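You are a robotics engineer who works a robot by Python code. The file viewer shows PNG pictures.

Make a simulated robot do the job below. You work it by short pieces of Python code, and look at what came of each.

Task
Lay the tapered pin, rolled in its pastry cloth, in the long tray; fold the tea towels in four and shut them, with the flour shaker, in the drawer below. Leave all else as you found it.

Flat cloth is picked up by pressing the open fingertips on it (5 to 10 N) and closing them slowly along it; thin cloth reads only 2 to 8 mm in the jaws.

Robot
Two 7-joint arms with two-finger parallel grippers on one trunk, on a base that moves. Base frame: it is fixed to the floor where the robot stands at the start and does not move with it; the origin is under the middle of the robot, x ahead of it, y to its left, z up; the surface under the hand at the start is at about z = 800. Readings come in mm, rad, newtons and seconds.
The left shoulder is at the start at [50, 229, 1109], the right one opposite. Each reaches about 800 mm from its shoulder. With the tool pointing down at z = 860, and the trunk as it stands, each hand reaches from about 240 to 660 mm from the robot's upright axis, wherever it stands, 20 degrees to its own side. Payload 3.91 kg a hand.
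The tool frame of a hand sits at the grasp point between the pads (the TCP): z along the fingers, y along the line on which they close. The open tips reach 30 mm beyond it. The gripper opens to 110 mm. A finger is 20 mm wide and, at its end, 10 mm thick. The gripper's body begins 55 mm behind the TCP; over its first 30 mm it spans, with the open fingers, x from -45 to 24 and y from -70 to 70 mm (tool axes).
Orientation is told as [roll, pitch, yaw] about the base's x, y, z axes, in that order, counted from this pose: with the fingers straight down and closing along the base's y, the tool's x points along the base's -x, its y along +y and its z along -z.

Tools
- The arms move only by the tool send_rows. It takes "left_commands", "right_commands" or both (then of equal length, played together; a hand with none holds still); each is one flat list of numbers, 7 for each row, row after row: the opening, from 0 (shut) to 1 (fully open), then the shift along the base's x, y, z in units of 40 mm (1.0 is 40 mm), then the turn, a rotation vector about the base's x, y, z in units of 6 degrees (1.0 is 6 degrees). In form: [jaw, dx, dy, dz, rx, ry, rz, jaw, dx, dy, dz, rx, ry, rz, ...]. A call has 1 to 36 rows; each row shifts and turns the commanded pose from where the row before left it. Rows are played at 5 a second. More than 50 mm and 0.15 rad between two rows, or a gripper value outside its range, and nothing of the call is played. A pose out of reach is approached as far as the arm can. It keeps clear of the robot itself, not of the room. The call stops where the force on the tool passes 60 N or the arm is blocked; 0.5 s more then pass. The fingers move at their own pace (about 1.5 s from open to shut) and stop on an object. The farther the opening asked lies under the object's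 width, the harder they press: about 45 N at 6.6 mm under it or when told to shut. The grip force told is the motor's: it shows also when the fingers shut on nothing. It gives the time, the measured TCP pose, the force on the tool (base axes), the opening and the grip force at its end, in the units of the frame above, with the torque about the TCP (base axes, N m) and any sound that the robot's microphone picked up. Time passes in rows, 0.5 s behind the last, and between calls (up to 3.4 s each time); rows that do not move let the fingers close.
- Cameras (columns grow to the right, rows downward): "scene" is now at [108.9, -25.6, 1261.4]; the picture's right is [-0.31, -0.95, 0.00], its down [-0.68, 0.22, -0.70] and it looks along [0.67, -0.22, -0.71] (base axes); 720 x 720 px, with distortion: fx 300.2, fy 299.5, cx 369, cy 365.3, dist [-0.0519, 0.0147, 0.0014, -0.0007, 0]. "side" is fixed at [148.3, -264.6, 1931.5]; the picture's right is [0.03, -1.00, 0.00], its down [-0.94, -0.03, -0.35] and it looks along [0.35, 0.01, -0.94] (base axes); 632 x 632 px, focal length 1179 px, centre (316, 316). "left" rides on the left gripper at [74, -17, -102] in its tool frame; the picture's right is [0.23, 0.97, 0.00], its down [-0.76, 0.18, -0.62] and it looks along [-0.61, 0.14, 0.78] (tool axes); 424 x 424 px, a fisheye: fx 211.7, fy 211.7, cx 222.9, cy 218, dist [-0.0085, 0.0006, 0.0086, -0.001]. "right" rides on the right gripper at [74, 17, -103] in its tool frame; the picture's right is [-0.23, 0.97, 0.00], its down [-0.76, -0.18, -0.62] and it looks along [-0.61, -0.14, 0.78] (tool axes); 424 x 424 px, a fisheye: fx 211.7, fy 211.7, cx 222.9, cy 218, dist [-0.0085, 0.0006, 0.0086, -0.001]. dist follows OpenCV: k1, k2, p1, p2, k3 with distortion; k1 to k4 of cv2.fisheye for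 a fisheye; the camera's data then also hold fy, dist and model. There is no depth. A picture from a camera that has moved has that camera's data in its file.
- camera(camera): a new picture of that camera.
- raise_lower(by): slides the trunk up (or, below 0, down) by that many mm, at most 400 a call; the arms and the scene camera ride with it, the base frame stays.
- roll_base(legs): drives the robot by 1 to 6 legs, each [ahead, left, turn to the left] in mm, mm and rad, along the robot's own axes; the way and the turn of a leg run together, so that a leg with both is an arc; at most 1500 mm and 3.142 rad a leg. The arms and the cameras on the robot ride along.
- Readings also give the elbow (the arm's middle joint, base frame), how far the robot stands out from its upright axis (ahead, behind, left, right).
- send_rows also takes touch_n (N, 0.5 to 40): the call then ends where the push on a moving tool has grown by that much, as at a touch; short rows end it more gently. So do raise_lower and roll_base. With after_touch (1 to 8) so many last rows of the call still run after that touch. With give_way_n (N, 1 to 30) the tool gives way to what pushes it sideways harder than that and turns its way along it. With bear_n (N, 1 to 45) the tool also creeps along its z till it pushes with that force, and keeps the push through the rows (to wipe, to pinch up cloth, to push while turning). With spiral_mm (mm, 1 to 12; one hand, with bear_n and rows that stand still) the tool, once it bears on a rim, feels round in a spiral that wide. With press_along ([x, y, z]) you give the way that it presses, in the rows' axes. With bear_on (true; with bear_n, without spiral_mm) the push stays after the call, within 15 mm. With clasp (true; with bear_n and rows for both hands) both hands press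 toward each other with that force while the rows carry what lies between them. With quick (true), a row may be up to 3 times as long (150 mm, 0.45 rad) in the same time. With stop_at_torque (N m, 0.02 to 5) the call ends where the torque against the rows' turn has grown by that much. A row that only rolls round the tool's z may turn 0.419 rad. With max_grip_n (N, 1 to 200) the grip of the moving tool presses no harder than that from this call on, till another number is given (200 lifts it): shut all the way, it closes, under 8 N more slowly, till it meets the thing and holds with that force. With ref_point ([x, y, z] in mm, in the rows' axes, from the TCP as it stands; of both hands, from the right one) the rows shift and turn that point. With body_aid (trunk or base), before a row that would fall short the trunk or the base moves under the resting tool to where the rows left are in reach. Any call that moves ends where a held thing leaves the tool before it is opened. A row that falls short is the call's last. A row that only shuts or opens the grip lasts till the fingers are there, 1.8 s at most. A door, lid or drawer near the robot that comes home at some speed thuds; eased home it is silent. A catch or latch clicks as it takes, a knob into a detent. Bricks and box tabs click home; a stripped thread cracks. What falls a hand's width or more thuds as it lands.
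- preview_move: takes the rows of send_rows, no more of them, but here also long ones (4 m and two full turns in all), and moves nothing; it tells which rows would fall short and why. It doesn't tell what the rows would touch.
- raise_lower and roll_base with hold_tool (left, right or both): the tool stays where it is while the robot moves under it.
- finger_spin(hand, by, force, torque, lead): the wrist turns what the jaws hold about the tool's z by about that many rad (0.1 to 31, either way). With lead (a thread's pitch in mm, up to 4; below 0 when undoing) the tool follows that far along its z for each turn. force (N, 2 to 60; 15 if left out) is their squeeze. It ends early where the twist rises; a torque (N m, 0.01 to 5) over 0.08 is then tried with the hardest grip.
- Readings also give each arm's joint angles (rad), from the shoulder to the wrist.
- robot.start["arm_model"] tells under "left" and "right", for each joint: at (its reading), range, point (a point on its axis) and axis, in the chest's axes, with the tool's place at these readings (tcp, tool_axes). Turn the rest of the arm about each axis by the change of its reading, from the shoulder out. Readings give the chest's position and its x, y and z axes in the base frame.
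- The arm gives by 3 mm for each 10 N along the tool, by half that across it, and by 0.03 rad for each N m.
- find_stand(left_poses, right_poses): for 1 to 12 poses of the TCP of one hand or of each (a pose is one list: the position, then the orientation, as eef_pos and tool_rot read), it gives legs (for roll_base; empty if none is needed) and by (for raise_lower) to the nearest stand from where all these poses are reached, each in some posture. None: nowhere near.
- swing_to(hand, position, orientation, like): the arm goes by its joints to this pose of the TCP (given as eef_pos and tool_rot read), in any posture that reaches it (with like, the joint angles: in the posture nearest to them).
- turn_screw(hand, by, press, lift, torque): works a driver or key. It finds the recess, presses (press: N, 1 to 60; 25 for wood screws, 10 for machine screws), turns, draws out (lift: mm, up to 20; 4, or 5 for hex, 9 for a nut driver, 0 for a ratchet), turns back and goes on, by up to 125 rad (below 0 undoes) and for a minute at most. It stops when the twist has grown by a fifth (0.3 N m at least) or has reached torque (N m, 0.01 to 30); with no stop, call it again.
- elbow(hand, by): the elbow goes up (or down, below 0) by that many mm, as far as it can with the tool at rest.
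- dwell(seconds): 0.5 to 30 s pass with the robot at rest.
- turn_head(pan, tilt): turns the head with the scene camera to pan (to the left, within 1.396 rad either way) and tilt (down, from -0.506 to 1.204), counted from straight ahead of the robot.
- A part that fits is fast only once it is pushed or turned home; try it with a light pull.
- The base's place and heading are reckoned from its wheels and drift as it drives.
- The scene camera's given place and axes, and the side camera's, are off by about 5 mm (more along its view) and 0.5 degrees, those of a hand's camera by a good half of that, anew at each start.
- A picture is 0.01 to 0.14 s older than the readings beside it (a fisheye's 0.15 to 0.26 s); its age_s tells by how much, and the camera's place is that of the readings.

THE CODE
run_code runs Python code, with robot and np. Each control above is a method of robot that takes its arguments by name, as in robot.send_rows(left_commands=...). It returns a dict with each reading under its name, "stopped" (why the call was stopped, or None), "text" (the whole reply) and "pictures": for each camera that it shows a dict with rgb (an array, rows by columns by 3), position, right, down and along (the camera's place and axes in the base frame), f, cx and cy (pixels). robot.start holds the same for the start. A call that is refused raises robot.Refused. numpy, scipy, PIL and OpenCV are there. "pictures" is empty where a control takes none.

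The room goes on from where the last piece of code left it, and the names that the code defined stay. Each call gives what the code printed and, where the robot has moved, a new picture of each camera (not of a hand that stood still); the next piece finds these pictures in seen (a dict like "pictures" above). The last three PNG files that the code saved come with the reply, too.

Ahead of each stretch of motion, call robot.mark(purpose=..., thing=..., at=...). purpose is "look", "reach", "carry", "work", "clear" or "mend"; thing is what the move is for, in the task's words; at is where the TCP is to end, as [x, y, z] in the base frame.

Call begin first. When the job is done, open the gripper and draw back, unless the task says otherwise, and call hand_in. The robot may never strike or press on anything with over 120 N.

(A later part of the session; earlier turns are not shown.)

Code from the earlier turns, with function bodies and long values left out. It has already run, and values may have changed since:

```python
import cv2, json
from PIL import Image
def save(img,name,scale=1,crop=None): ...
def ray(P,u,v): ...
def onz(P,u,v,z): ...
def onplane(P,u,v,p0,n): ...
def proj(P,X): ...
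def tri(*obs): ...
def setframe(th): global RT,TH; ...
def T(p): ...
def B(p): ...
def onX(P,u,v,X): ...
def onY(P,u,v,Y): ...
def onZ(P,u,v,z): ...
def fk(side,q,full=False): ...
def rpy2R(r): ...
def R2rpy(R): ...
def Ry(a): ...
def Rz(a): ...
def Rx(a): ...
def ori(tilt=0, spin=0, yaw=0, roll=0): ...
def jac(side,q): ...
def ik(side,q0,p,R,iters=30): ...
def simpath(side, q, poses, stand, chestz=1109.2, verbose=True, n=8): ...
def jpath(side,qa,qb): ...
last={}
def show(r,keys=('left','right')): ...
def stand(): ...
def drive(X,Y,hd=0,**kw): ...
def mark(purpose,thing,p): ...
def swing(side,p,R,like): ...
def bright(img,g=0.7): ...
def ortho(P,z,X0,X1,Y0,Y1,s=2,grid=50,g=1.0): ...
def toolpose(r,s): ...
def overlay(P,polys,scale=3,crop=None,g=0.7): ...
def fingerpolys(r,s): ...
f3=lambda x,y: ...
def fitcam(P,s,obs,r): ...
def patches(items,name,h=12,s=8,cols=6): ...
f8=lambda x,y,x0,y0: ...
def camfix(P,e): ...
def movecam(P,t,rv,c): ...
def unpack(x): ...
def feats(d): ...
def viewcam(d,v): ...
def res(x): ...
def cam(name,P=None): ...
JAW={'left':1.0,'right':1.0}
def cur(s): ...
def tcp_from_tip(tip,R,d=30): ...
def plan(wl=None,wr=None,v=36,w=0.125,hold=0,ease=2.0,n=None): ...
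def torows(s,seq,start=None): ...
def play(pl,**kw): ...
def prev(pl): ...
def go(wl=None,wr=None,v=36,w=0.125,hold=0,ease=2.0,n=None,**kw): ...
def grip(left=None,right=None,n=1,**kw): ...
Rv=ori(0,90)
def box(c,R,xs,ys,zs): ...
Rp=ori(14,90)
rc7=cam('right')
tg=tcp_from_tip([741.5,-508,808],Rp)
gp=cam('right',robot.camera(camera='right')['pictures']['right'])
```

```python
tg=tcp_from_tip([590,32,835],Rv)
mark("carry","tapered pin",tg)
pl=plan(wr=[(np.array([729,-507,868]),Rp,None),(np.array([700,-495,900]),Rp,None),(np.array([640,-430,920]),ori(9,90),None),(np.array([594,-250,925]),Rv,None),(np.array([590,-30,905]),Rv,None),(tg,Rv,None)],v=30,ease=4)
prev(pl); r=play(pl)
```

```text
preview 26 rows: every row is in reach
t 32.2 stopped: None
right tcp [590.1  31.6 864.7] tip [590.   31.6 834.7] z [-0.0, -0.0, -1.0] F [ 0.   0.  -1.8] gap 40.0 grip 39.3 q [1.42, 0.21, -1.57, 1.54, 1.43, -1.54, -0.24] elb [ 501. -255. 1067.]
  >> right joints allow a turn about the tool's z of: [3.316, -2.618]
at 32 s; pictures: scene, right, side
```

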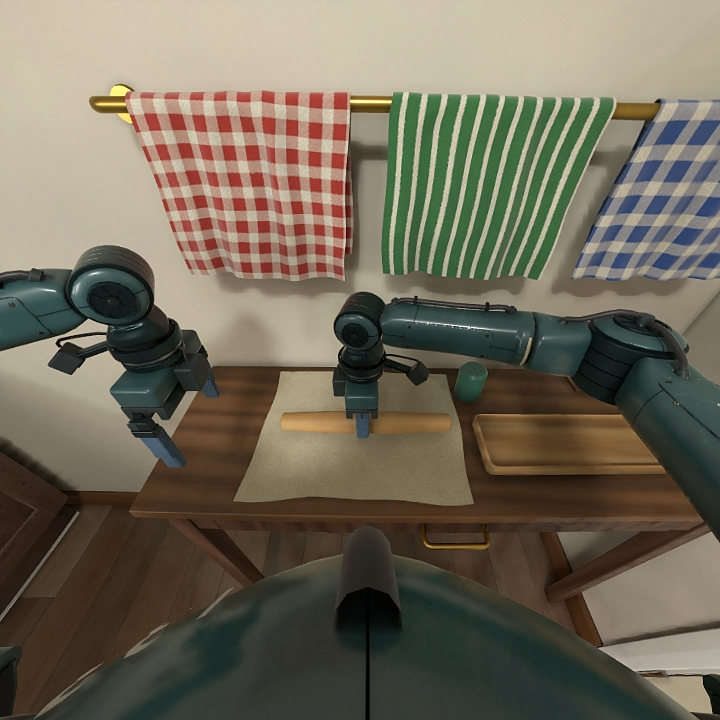

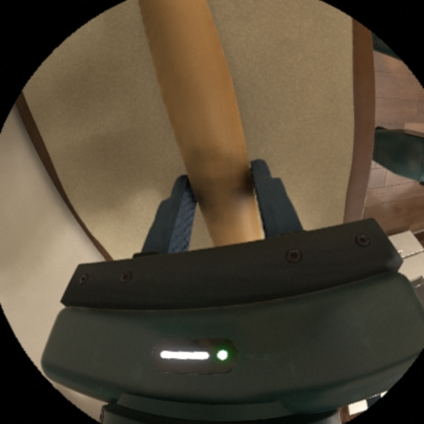

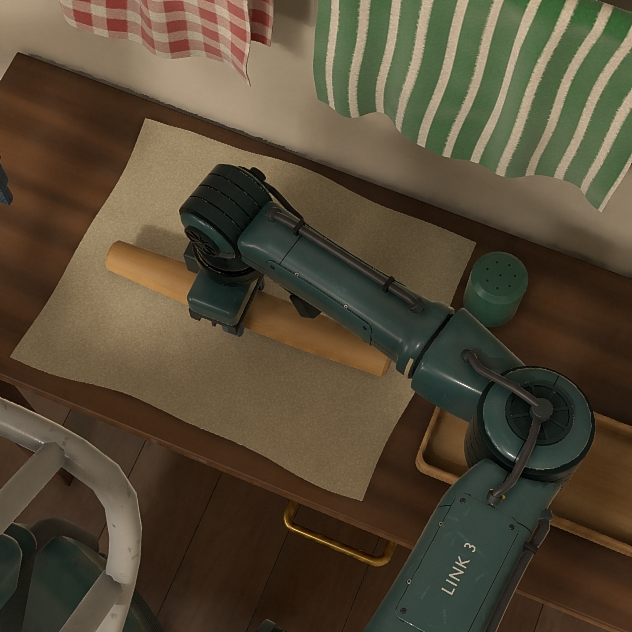

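```python
sd8=cam('side'); sc8=cam('scene'); rc8=cam('right')
Image.fromarray(ortho(sd8,845,420,810,-240,300,2)).save('a.png')
Image.fromarray(ortho(rc8,800,420,810,-240,300,2)).save('b.png')
print('ends',[(T(a),b) for a,b in (tri((sd8,112,256),(sc8,281,421)),tri((sd8,387,362),(sc8,452,423)))])
```

```text
ends [(array([588.8, 167.7, 849.9]), [1.2, 1.2]), (array([ 584.4, -130.4,  854.5]), [3.0, 3.0])]
at 32 s; pictures: a.png, b.png
```

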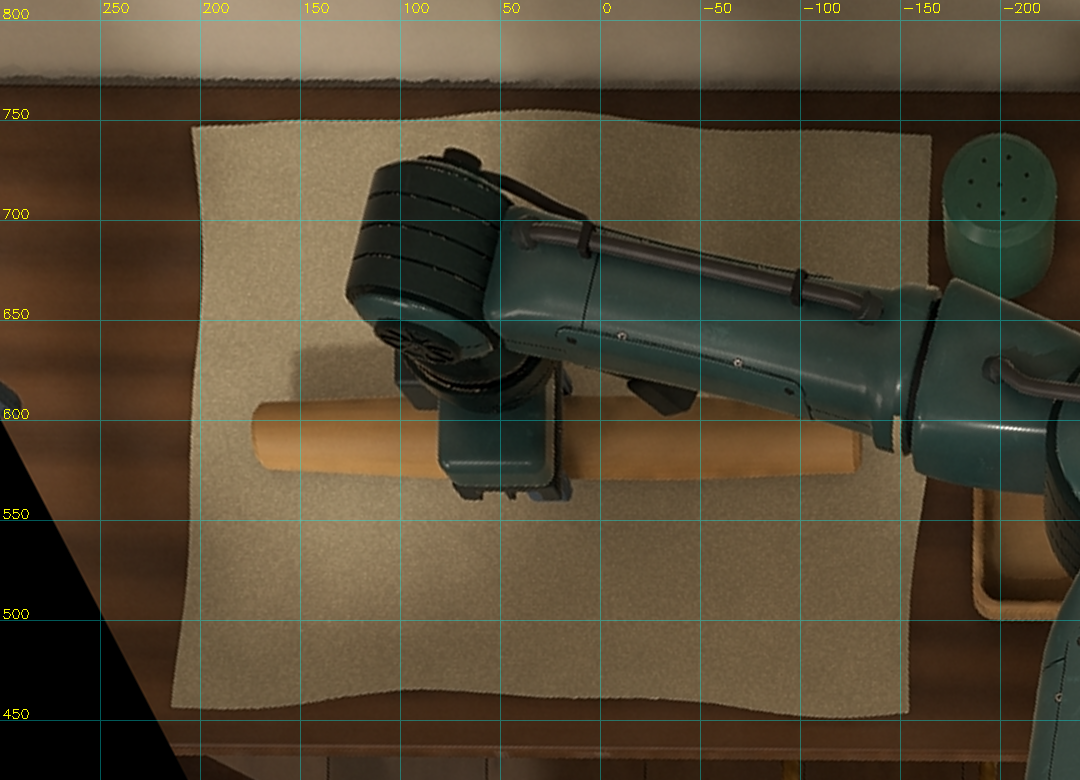

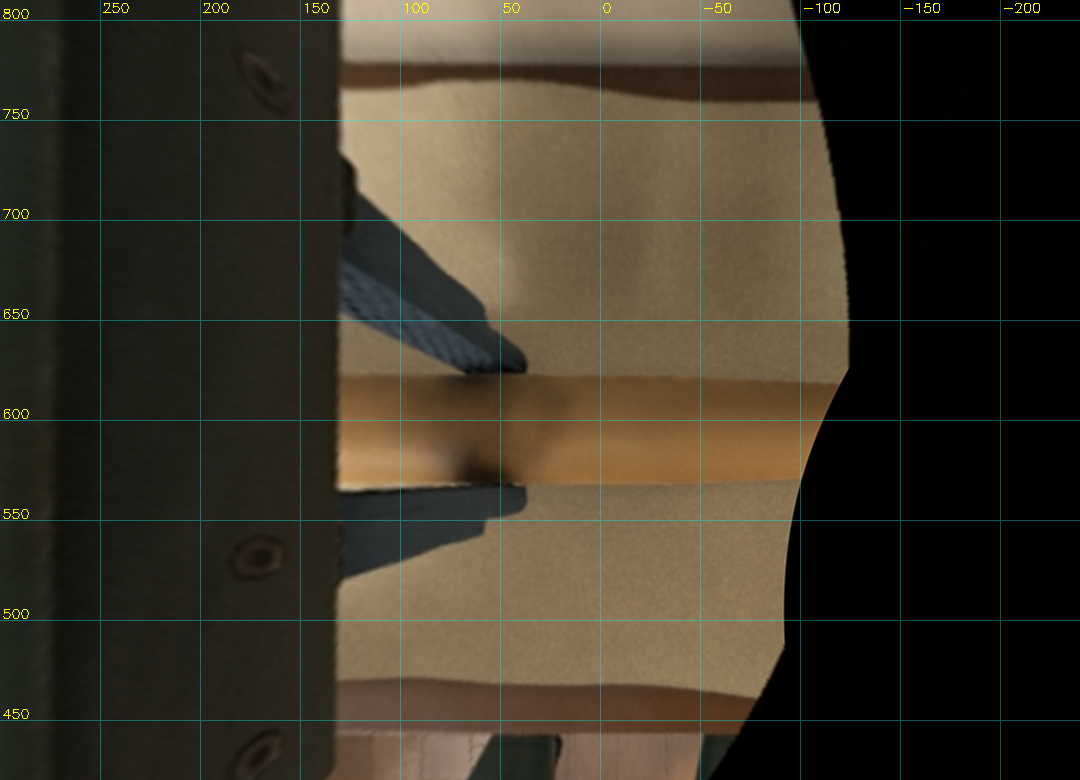

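```python
mark("carry","tapered pin",[589,41,840])
r=go(wr=[(tcp_from_tip([589,41,824],Rv),Rv,None),(tcp_from_tip([589,41,800],Rv),Rv,None)],v=3,ease=0.5,touch_n=2.5)
```

```text
t 35.2 stopped: stopped in row 12 (right hand): the force on the tool changed by as much as was asked; the commanded pose now lies on the row's line, as far along as the tool got
right tcp [589.4  41.2 842.1] tip [589.5  41.3 812.1] z [0.0, 0.0, -1.0] F [ 0.   0.2 -1.3] gap 40.0 grip 39.0 q [1.38, 0.18, -1.59, 1.51, 1.39, -1.5, -0.23] elb [ 500. -246. 1055.]
  >> right joints allow a turn about the tool's z of: [3.316, -2.793]
  >> stopped in row 12 (right hand): the force on the tool changed by as much as was asked; the commanded pose now lies on the row's line, as far along as the tool got
at 35 s; pictures: scene, right, side
```

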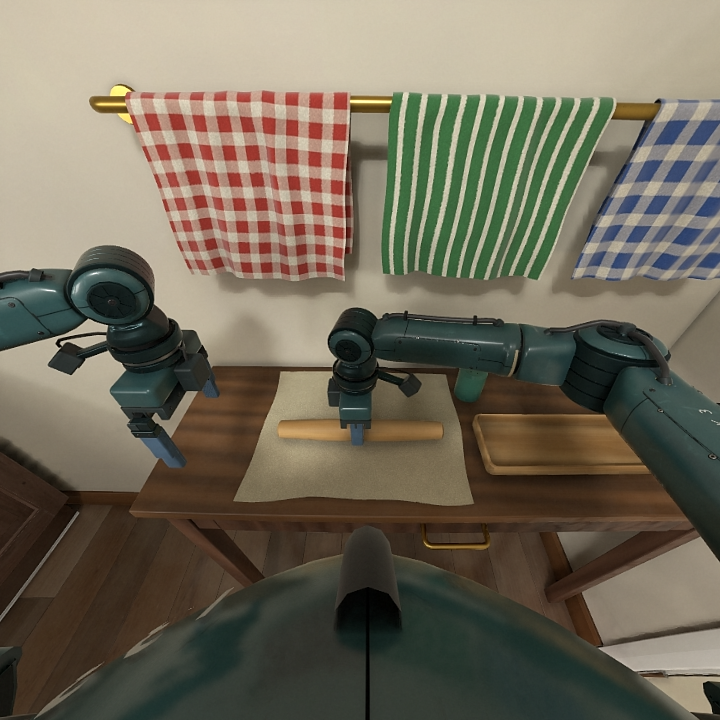

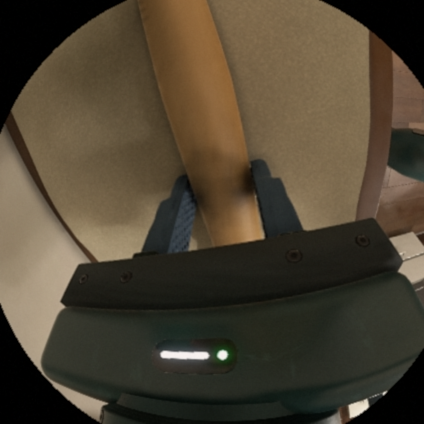

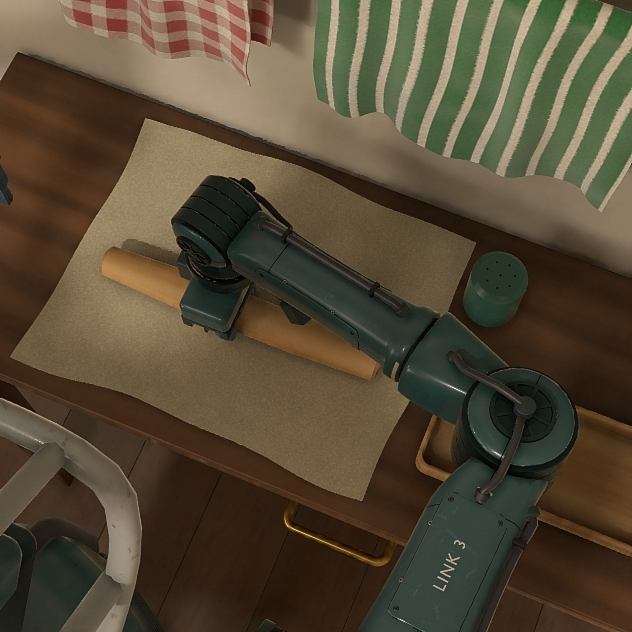

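```python
RL=ori(0,-90); RR=ori(0,90)
mark("clear","tapered pin",[589,41,890])
r=grip(right=56)
mark("reach","pastry cloth",[480,-78,860])
pL,_=cur('left')
wl=[(pL+[0,-15,-15],RL,38),(np.array([495,195,905.]),RL,38),(tcp_from_tip([484,150,828],RL),RL,38)]
wr=[(np.array([588,41,888.]),RR,56),(np.array([520,-40,893.]),RR,38),(tcp_from_tip([478,-76,828],RR),RR,38)]
pl=plan(wl,wr,v=28); prev(pl); r=play(pl)
```

```text
t 35.7 stopped: None
right tcp [589.5  41.3 842.1] tip [589.6  41.3 812.1] z [0.0, 0.0, -1.0] F [0.1 0.1 0.5] gap 55.9 grip 0.1 q [1.38, 0.18, -1.59, 1.51, 1.39, -1.5, -0.23] elb [ 500. -246. 1055.]
  >> right joints allow a turn about the tool's z of: [3.316, -2.793]
preview 10 rows: every row is in reach
t 38.2 stopped: None
left tcp [484.3 149.8 857.4] tip [484.2 149.9 827.4] z [-0.0, 0.0, -1.0] F [0.4 0.  0. ] gap 37.4 grip 0.1 q [1.42, 0.75, -1.65, 2.2, 1.38, -1.49, -0.1] elb [ 436.  445. 1075.]
right tcp [477.3 -75.8 857.7] tip [477.4 -75.9 827.7] z [0.0, -0.0, -1.0] F [0.1 0.3 0.2] gap 37.7 grip 0.0 q [1.37, 0.62, -1.6, 2.18, 1.35, -1.55, -0.01] elb [ 454. -375. 1060.]
  >> left joints allow a turn about the tool's z of: [2.793, -3.142]
  >> right joints allow a turn about the tool's z of: [3.142, -2.967]
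at 38 s; pictures: scene, right, left, side
```

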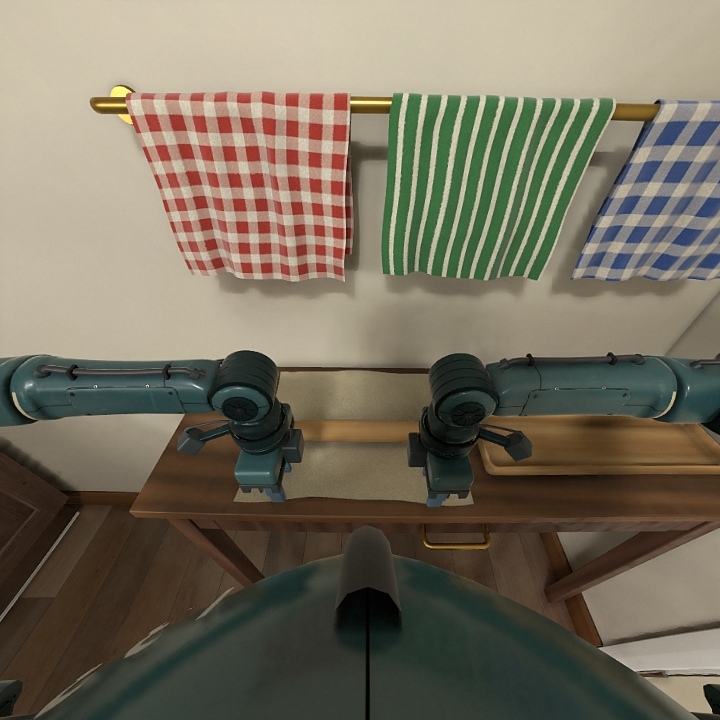

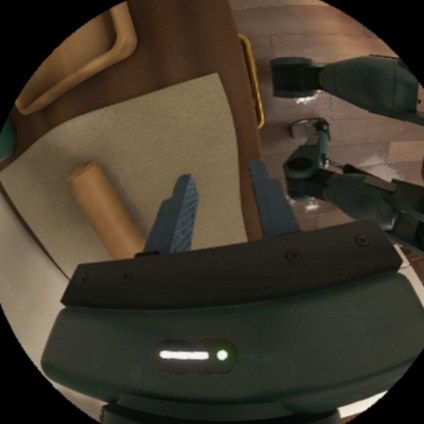

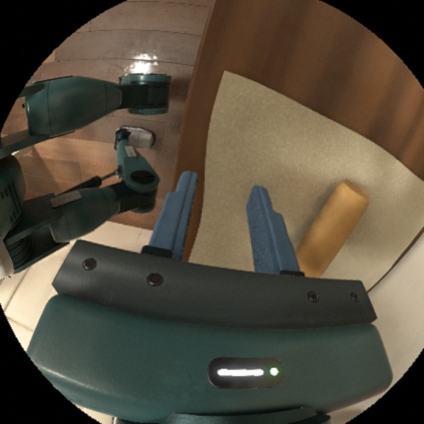

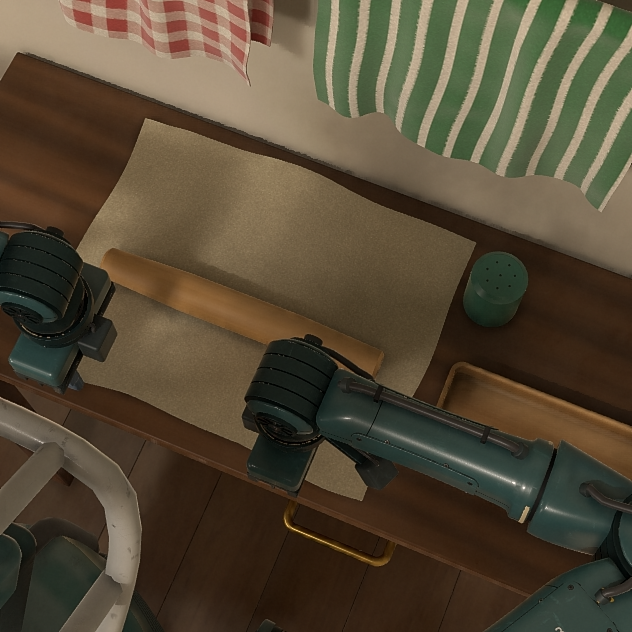

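```python
def markfing(im,s,X1,Y1,sc_):
    p,R=cur(s); g=last[s+'_finger_gap']/2
    for sg in (1,-1):
        pts=[p+R@np.array([a,sg*(g+b),30]) for a,b in((10,0),(10,10),(-10,10),(-10,0))]
        cv2.polylines(im,[np.array([[(Y1-q[1])*sc_,(X1-q[0])*sc_] for q in pts]).round().astype(np.int32)],True,(255,0,0),1)
    return im
def handview(s,z=799,dX=70,dY=90,sc_=4,P=None):
    p,R=cur(s); c=p+30*R[:,2]; X0,X1,Y0,Y1=int(c[0]-dX),int(c[0]+dX),int(c[1]-dY),int(c[1]+dY)
    return markfing(ortho(P or cam(s),z,X0,X1,Y0,Y1,sc_,grid=20,g=.7),s,X1,Y1,sc_)
Image.fromarray(np.hstack([handview('left',801),handview('right',799)])).save('a.png')
Image.fromarray(ortho(cam('side'),825,420,810,-240,300,2)).save('b.png')
```

```text
at 38 s; pictures: a.png, b.png
```

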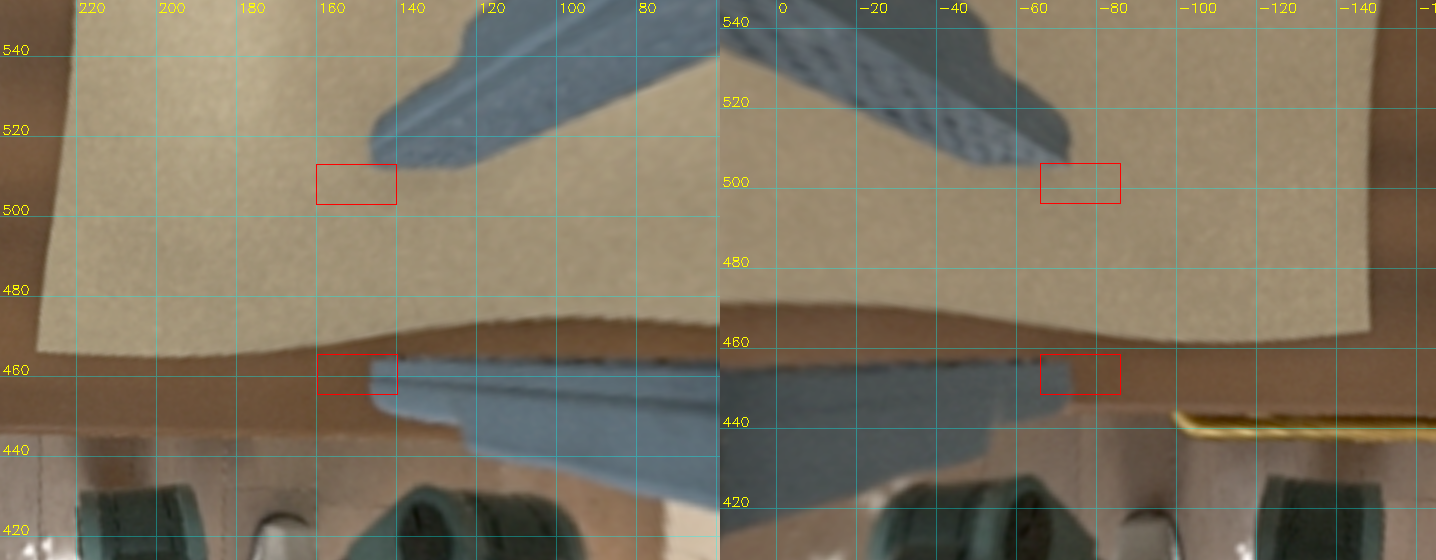

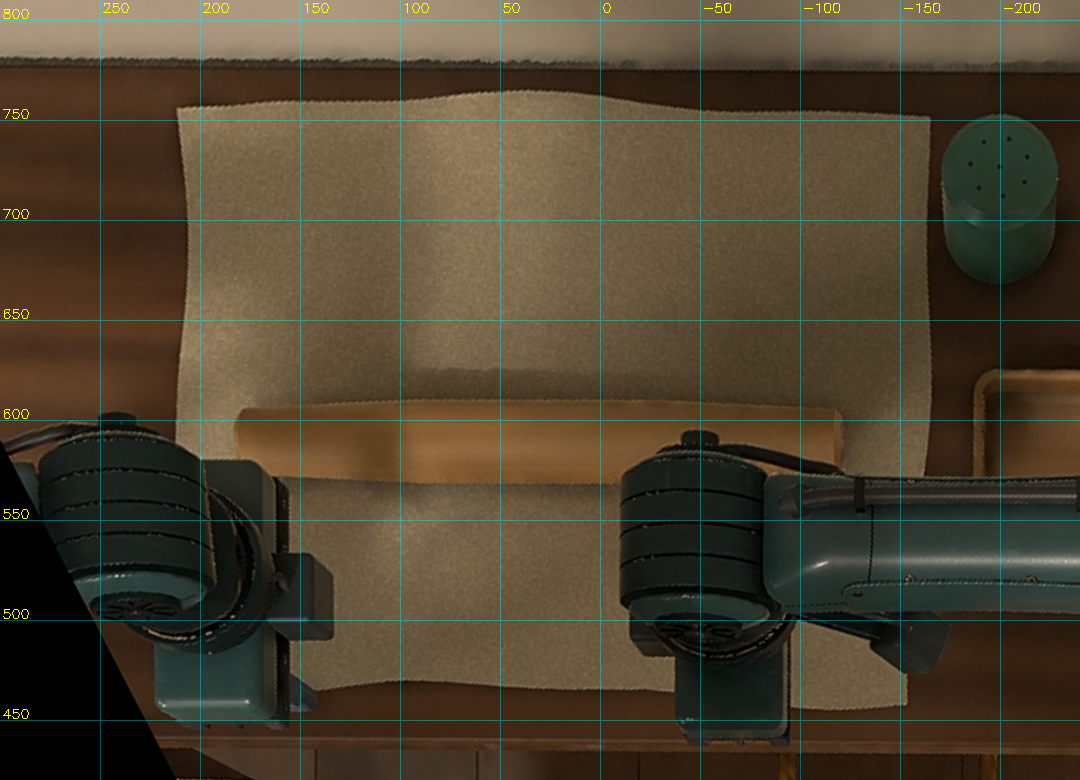

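```python
mark("reach","pastry cloth",[480,-76,828])
r=go([(tcp_from_tip([485,150,810],RL),RL,38)],[(tcp_from_tip([480.5,-76,809],RR),RR,38)],v=8,ease=1)
r=go([(tcp_from_tip([485,150,795],RL),RL,38)],[(tcp_from_tip([480.5,-76,794],RR),RR,38)],v=2.5,ease=.5,touch_n=3)
def pinch(dirs,g0,bear=6,pre=4,step=5,frac=0.5,**kw):
    """dirs: hand -> table-frame unit vector in which the centre shifts while closing"""
    gs=[g0]*pre; g=g0
    while g-step>=12: g-=step; gs.append(g)
    gs+=[0,0,0,0]; a={}
    for s,d in dirs.items():
        rows=[]; pg=g0
        for g in gs:
            ge=max(g,4); sh=B(np.array(d,float)*(pg-ge)*frac)/40; pg=ge
            rows+=[g/110.]+sh.tolist()+[0,0,0]
        a[s+'_commands']=rows; JAW[s]=0
    return show(robot.send_rows(**a,bear_n=bear,**kw),tuple(dirs))
mark("work","pastry cloth",[497,-76,828])
r=pinch({'left':(1,0,0),'right':(1,0,0)},38,max_grip_n=25)
```

```text
t 39.4 stopped: None
left tcp [484.6 149.8 840.6] tip [484.6 149.9 810.6] z [-0.0, 0.0, -1.0] F [ 0.5 -0.1  0.1] gap 37.4 grip 0.0 q [1.39, 0.74, -1.67, 2.19, 1.33, -1.47, -0.1] elb [ 435.  443. 1067.]
right tcp [480.6 -75.9 838.9] tip [480.6 -75.8 808.9] z [0.0, 0.0, -1.0] F [-0.2 -0.2  0.6] gap 37.7 grip 0.0 q [1.33, 0.63, -1.62, 2.15, 1.3, -1.51, -0.03] elb [ 452. -375. 1050.]
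  >> left joints allow a turn about the tool's z of: [2.967, -3.142]
  >> right joints allow a turn about the tool's z of: [3.142, -2.967]
t 40.9 stopped: stopped in row 5 (left hand): the force on the tool changed by as much as was asked; the commanded pose now lies on the row's line, as far along as the tool got
left tcp [485.7 149.9 834.4] tip [485.7 149.9 804.4] z [0.0, 0.0, -1.0] F [ 0.2 -0.2  0.9] gap 37.4 grip 0.0 q [1.37, 0.74, -1.68, 2.18, 1.31, -1.46, -0.11] elb [ 434.  443. 1063.]
right tcp [479.6 -75.9 832.8] tip [479.6 -75.8 802.8] z [0.0, 0.0, -1.0] F [-0.1  0.3  0.2] gap 37.7 grip 0.1 q [1.32, 0.63, -1.63, 2.15, 1.28, -1.51, -0.03] elb [ 451. -375. 1046.]
  >> left joints allow a turn about the tool's z of: [2.967, -3.142]
  >> right joints allow a turn about the tool's z of: [3.142, -2.967]
  >> stopped in row 5 (left hand): the force on the tool changed by as much as was asked; the commanded pose now lies on the row's line, as far along as the tool got
t 44.1 stopped: None
left tcp [501.1 149.4 834.2] tip [501.3 149.4 804.2] z [0.01, -0.0, -1.0] F [-1.   0.3  5.1] gap 2.6 grip 27.8 q [1.38, 0.73, -1.67, 2.13, 1.32, -1.45, -0.15] elb [ 436.  441. 1064.]
right tcp [497.1 -76.2 829.3] tip [497.2 -76.  799.3] z [0.0, 0.01, -1.0] F [-1.   1.6  6.8] gap 2.6 grip 27.7 q [1.32, 0.62, -1.62, 2.09, 1.29, -1.49, -0.09] elb [ 453. -373. 1046.]
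  >> left joints allow a turn about the tool's z of: [2.793, -3.316]
  >> right joints allow a turn about the tool's z of: [3.316, -2.967]
at 44 s; pictures: scene, right, left, side
```

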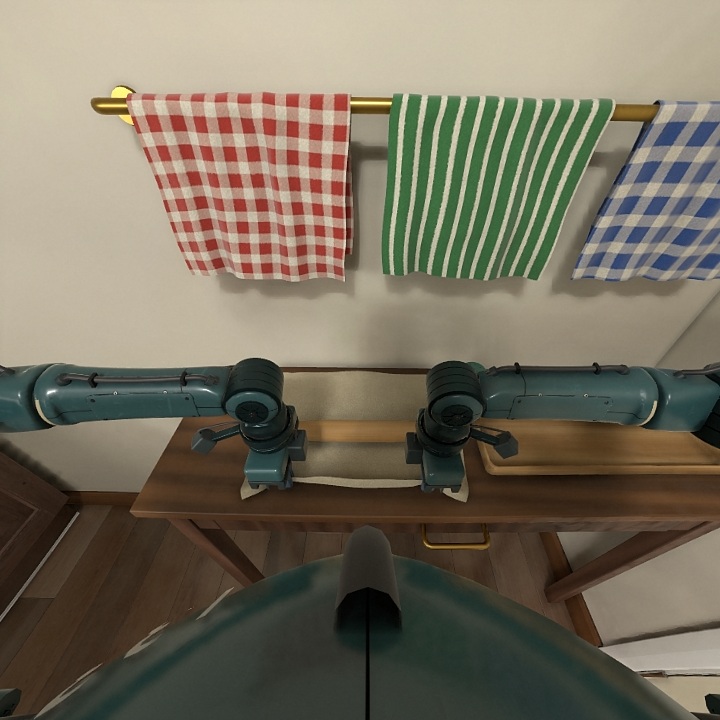

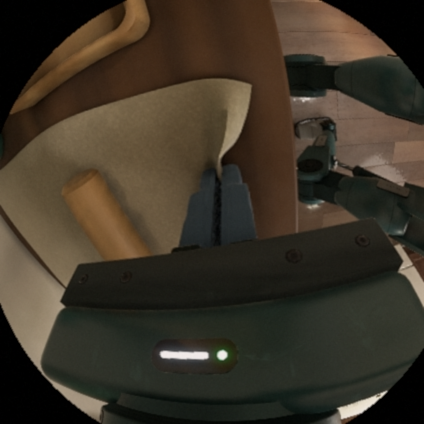

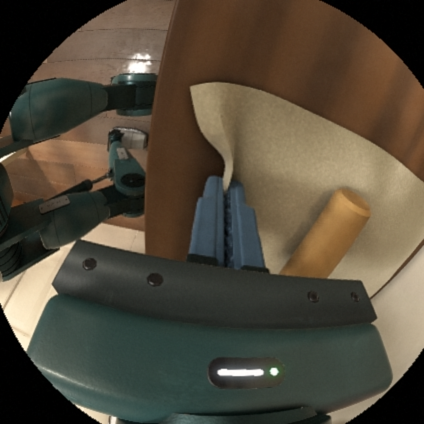

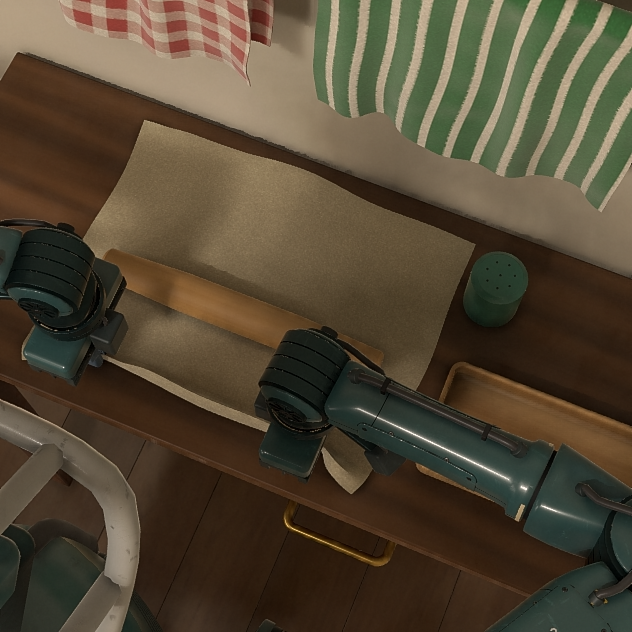

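```python
Z0={'left':804.0,'right':799.5}
def W(s,X,Y,dz,tilt=0,gap=None,yaw=0,roll=0):
    R=ori(tilt,-90 if s=='left' else 90,yaw,roll); return (tcp_from_tip([X,Y,Z0[s]+dz],R),R,gap)
arc=[(507,24,0),(526,52,0),(562,70,-3),(595,63,-7),(612,47,-10)]
mark("work","pastry cloth",[617,-76,876])
pl=plan([W('left',X,149,dz,t) for X,dz,t in arc],[W('right',X,-75,dz,t) for X,dz,t in arc],v=14,ease=2); prev(pl); r=play(pl)
```

```text
preview 14 rows: every row is in reach
t 47.3 stopped: None
left tcp [617.7 149.5 877.9] tip [612.3 149.4 848.4] z [-0.18, -0.0, -0.98] F [ 0.  -0.4  0.4] gap 2.6 grip 27.7 q [1.45, 0.54, -1.55, 1.53, 1.62, -1.62, -0.58] elb [ 472.  391. 1080.]
right tcp [617.5 -74.9 873.4] tip [612.4 -75.1 843.8] z [-0.17, -0.01, -0.99] F [-0.1  0.1  0.4] gap 2.6 grip 27.4 q [1.42, 0.44, -1.52, 1.49, 1.58, -1.64, -0.52] elb [ 483. -324. 1071.]
  >> left joints allow a turn about the tool's z of: [2.269, -3.491]
  >> right joints allow a turn about the tool's z of: [3.491, -2.443]
at 47 s; pictures: scene, right, left, side
```

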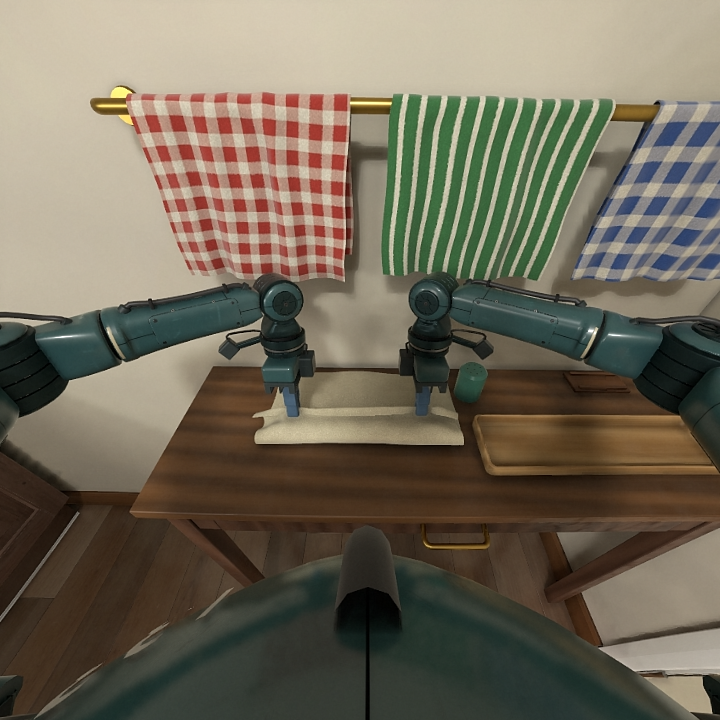

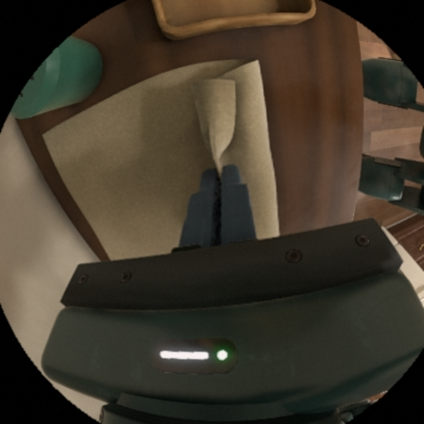

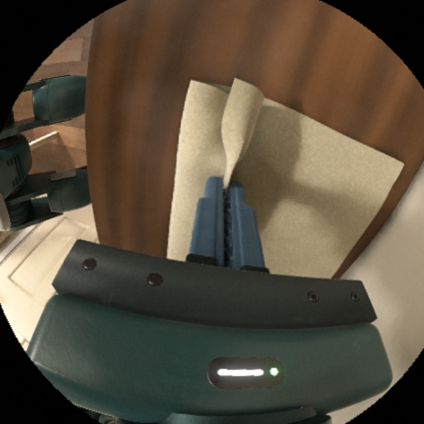

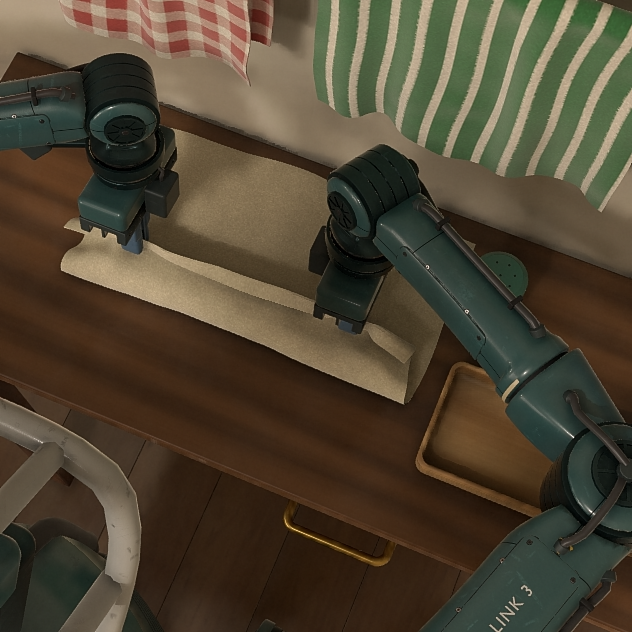

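```python
mark("clear","pastry cloth",[640,-75,900])
r=go([W('left',622,149,45,-10,22),W('left',631,149,47,-8,38)],[W('right',622,-75,45,-10,22),W('right',631,-75,47,-8,38)],n=3,ease=0.1,hold=1)
```

```text
t 48.7 stopped: None
left tcp [635.6 149.1 881.2] tip [631.3 149.1 851.5] z [-0.14, 0.0, -0.99] F [ 0.2 -0.2 -0.1] gap 38.5 grip 0.0 q [1.48, 0.51, -1.57, 1.48, 1.61, -1.6, -0.6] elb [ 475.  384. 1087.]
right tcp [635.6 -74.8 876.7] tip [631.4 -74.8 847. ] z [-0.14, 0.0, -0.99] F [-0.2 -0.2  0.5] gap 37.4 grip 0.1 q [1.43, 0.42, -1.51, 1.43, 1.56, -1.63, -0.56] elb [ 485. -317. 1073.]
  >> left joints allow a turn about the tool's z of: [2.269, -3.491]
  >> right joints allow a turn about the tool's z of: [3.491, -2.443]
at 49 s; pictures: scene, right, left, side
```

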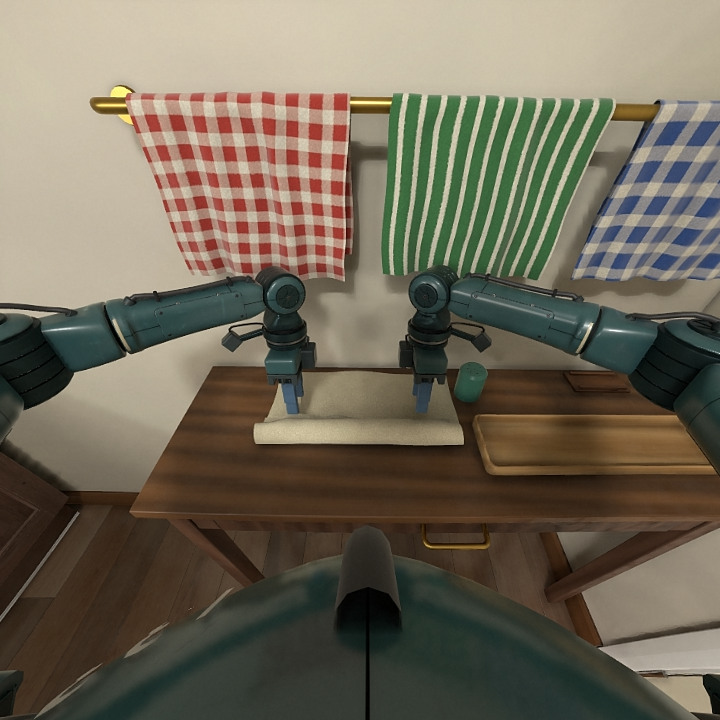

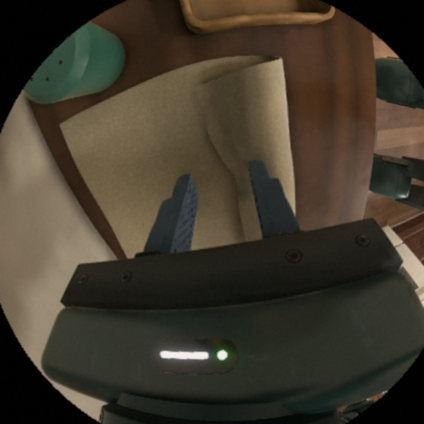

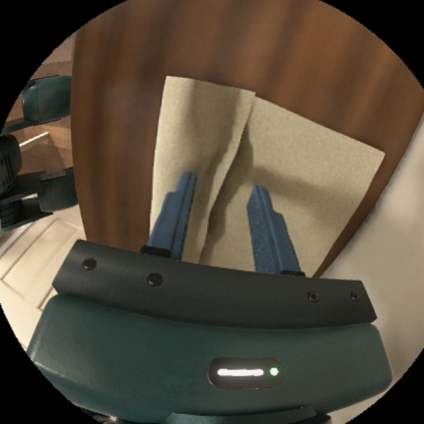

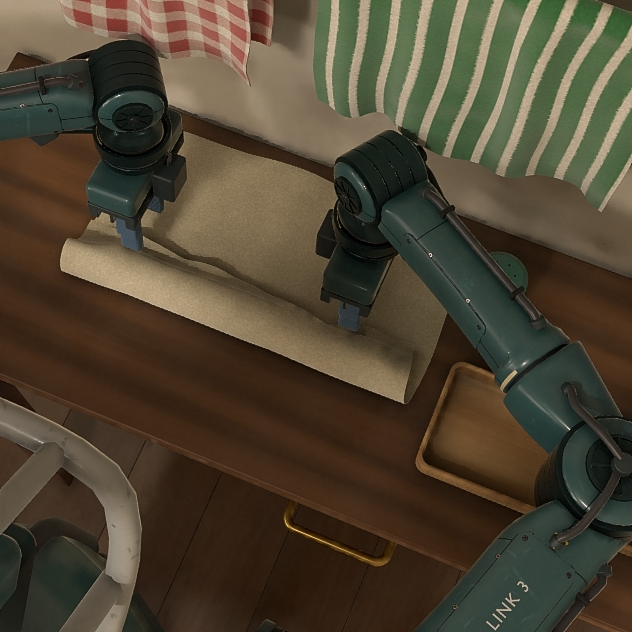

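```python
sd9=cam('side'); lc9=cam('left'); rc9=cam('right'); sc9=cam('scene')
Image.fromarray(ortho(sd9,825,520,720,-200,260,3,grid=20,g=.8)).save('a.png')
Image.fromarray(np.hstack([cv2.resize(bright(lc9['rgb'])[50:290,120:320],None,fx=4,fy=4,interpolation=cv2.INTER_CUBIC),cv2.resize(bright(rc9['rgb'])[30:270,130:330],None,fx=4,fy=4,interpolation=cv2.INTER_CUBIC)])).save('b.png')
save(sc9['rgb'],'c.png',5,(235,360,485,460))
```

```text
at 49 s; pictures: a.png, b.png, c.png
```

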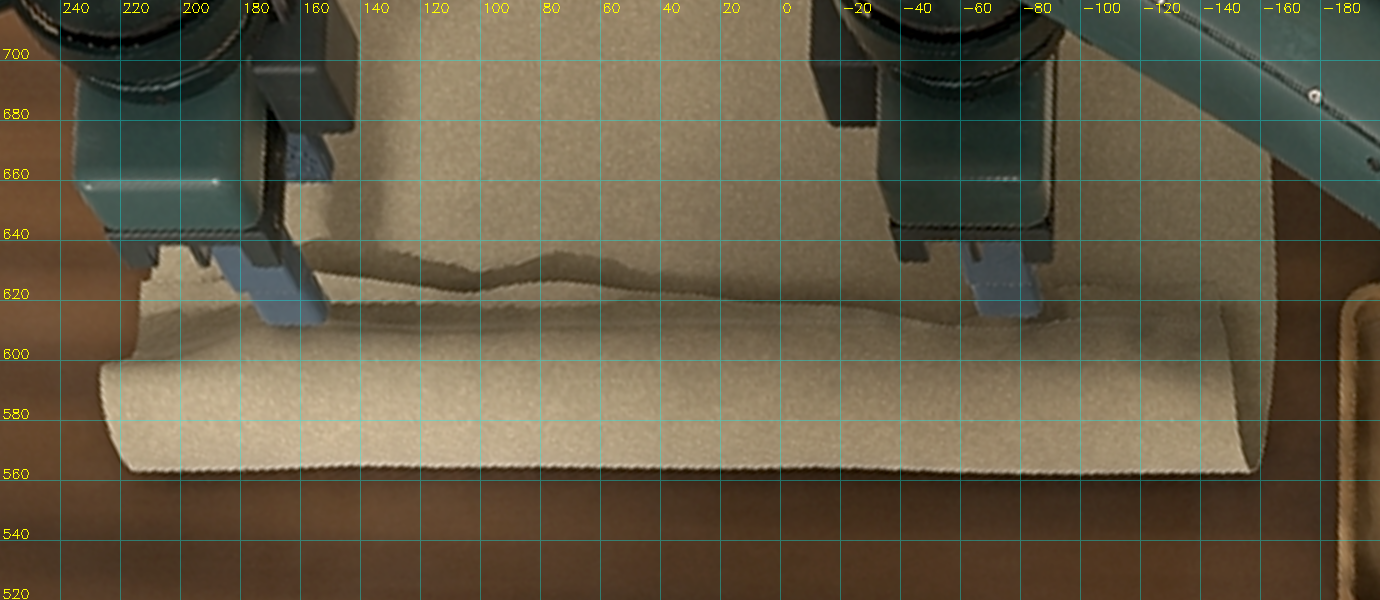

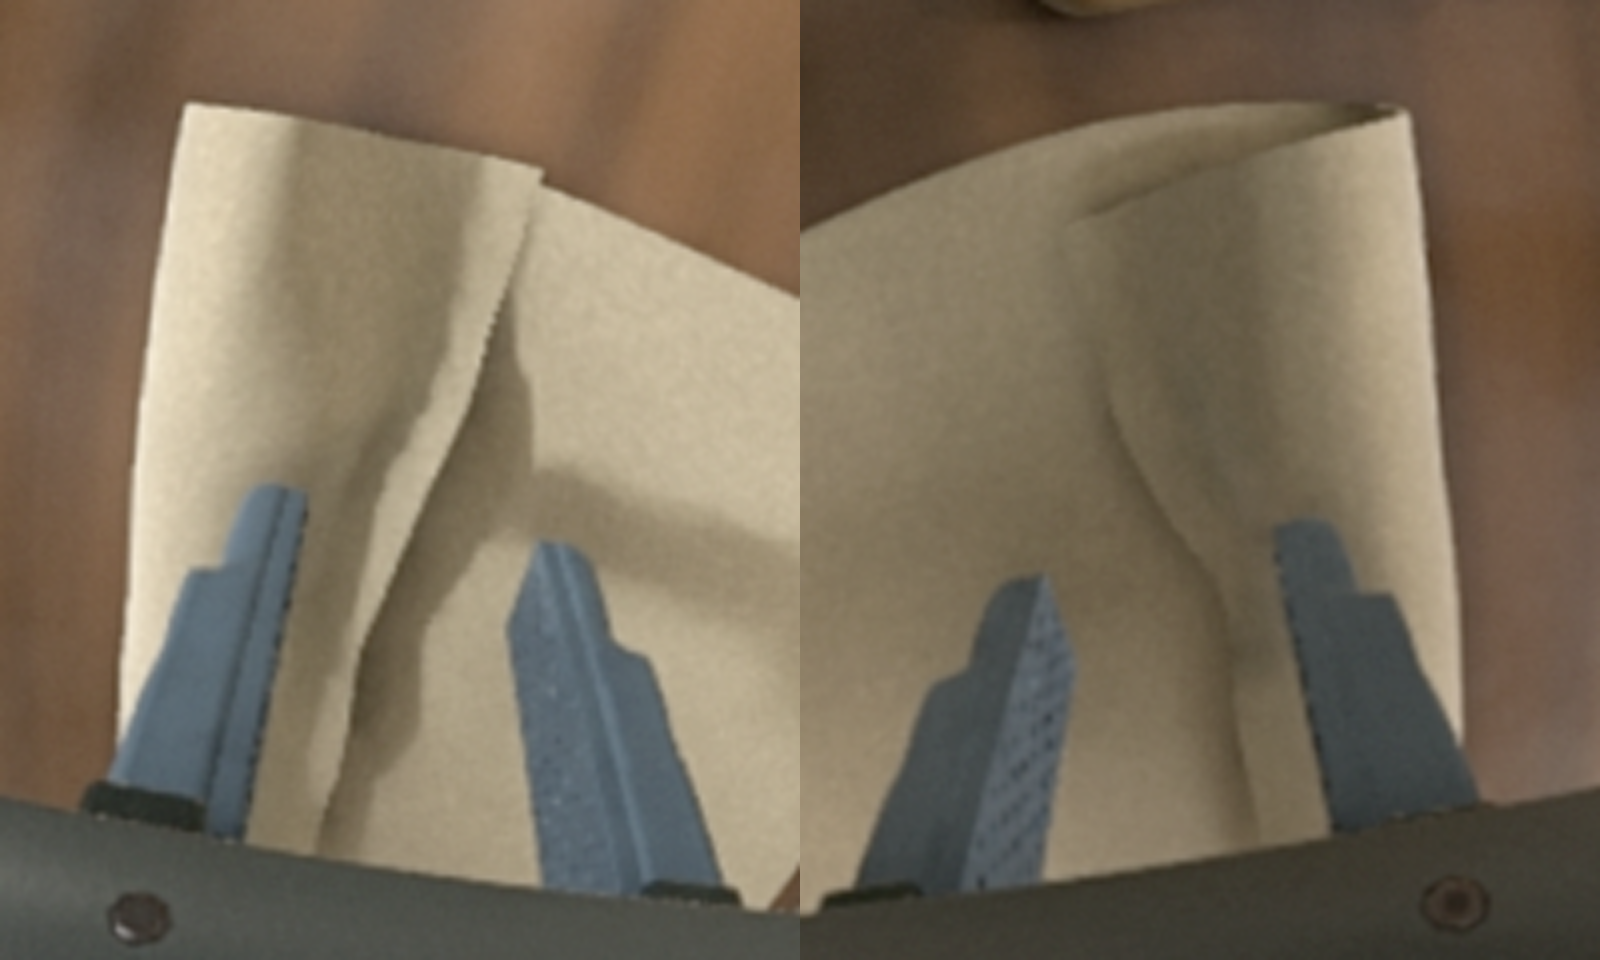

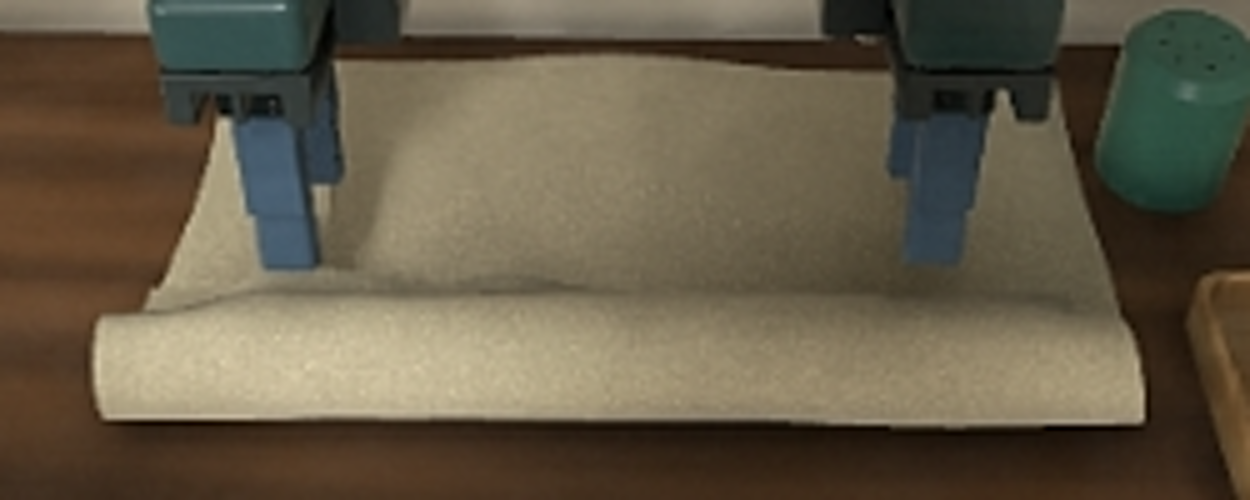

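```python
def G(s,X,Y,dzc,tilt,gap=None,d=7,back=0):
    # hand around a roll whose axis is at (X, Z0+dzc); tips d beyond the axis
    R=ori(tilt,-90 if s=='left' else 90); c=np.array([X,Y,Z0[s]+dzc]); return (c-(30-d+back)*R[:,2],R,gap)
mark("reach","tapered pin in its pastry cloth",[580,-40,843])
wl=[W('left',606,135,66,5,57),G('left',588,110,21,20,57,back=38),G('left',588,110,21,20,57)]
wr=[W('right',606,-60,66,5,57),G('right',588,-40,21,20,57,back=38),G('right',588,-40,21,20,57)]
pl=plan(wl,wr,v=16,ease=2); prev(pl); r=play(pl)
```

```text
preview 10 rows: every row is in reach
t 51.2 stopped: None
left tcp [579.8 110.1 846.2] tip [590.2 110.1 818. ] z [0.35, -0.0, -0.94] F [ 0.4 -0.   0.3] gap 57.4 grip 0.1 q [1.43, 0.58, -1.71, 2.03, 1.01, -1.4, -0.04] elb [ 464.  403. 1072.]
right tcp [579.6 -40.  841.5] tip [589.8 -40.  813.3] z [0.34, -0.0, -0.94] F [-0.2  0.   0. ] gap 56.6 grip 0.1 q [1.38, 0.48, -1.67, 1.96, 0.99, -1.45, -0.02] elb [ 476. -336. 1058.]
  >> left joints allow a turn about the tool's z of: [3.316, -3.84]
  >> right joints allow a turn about the tool's z of: [3.84, -3.316]
at 51 s; pictures: scene, right, left, side
```

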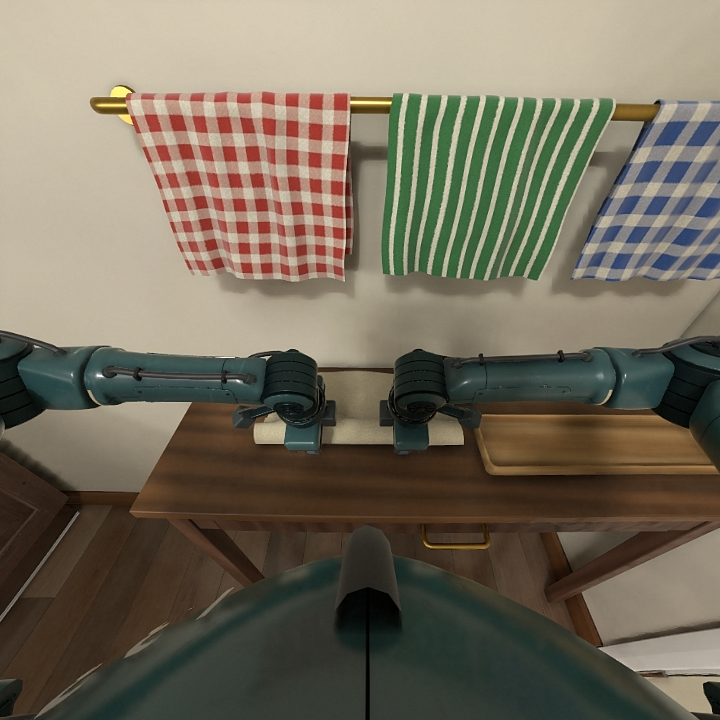

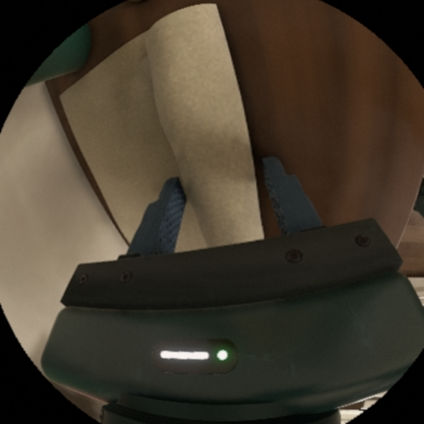

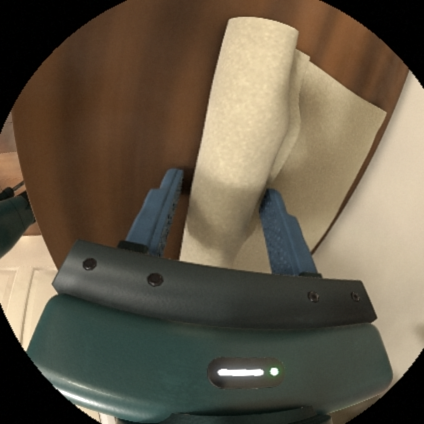

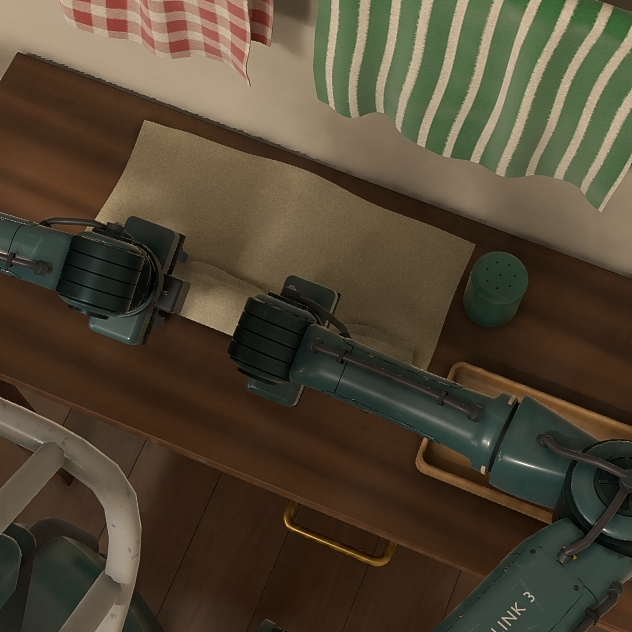

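```python
r=grip(0,0,max_grip_n=20)
```

```text
t 52.5 stopped: None
left tcp [579.8 110.1 846. ] tip [590.2 110.  817.9] z [0.35, -0.0, -0.94] F [ 0.4 -0.3  0.3] gap 40.7 grip 17.5 q [1.43, 0.58, -1.71, 2.03, 1.0, -1.4, -0.04] elb [ 464.  403. 1072.]
right tcp [579.5 -39.9 841.5] tip [589.7 -40.  813.3] z [0.34, -0.0, -0.94] F [-0.1 -0.   0.3] gap 40.3 grip 17.5 q [1.38, 0.48, -1.67, 1.96, 0.99, -1.45, -0.02] elb [ 476. -336. 1058.]
  >> left joints allow a turn about the tool's z of: [3.316, -3.84]
  >> right joints allow a turn about the tool's z of: [3.84, -3.316]
at 53 s; pictures: scene, right, left, side
```

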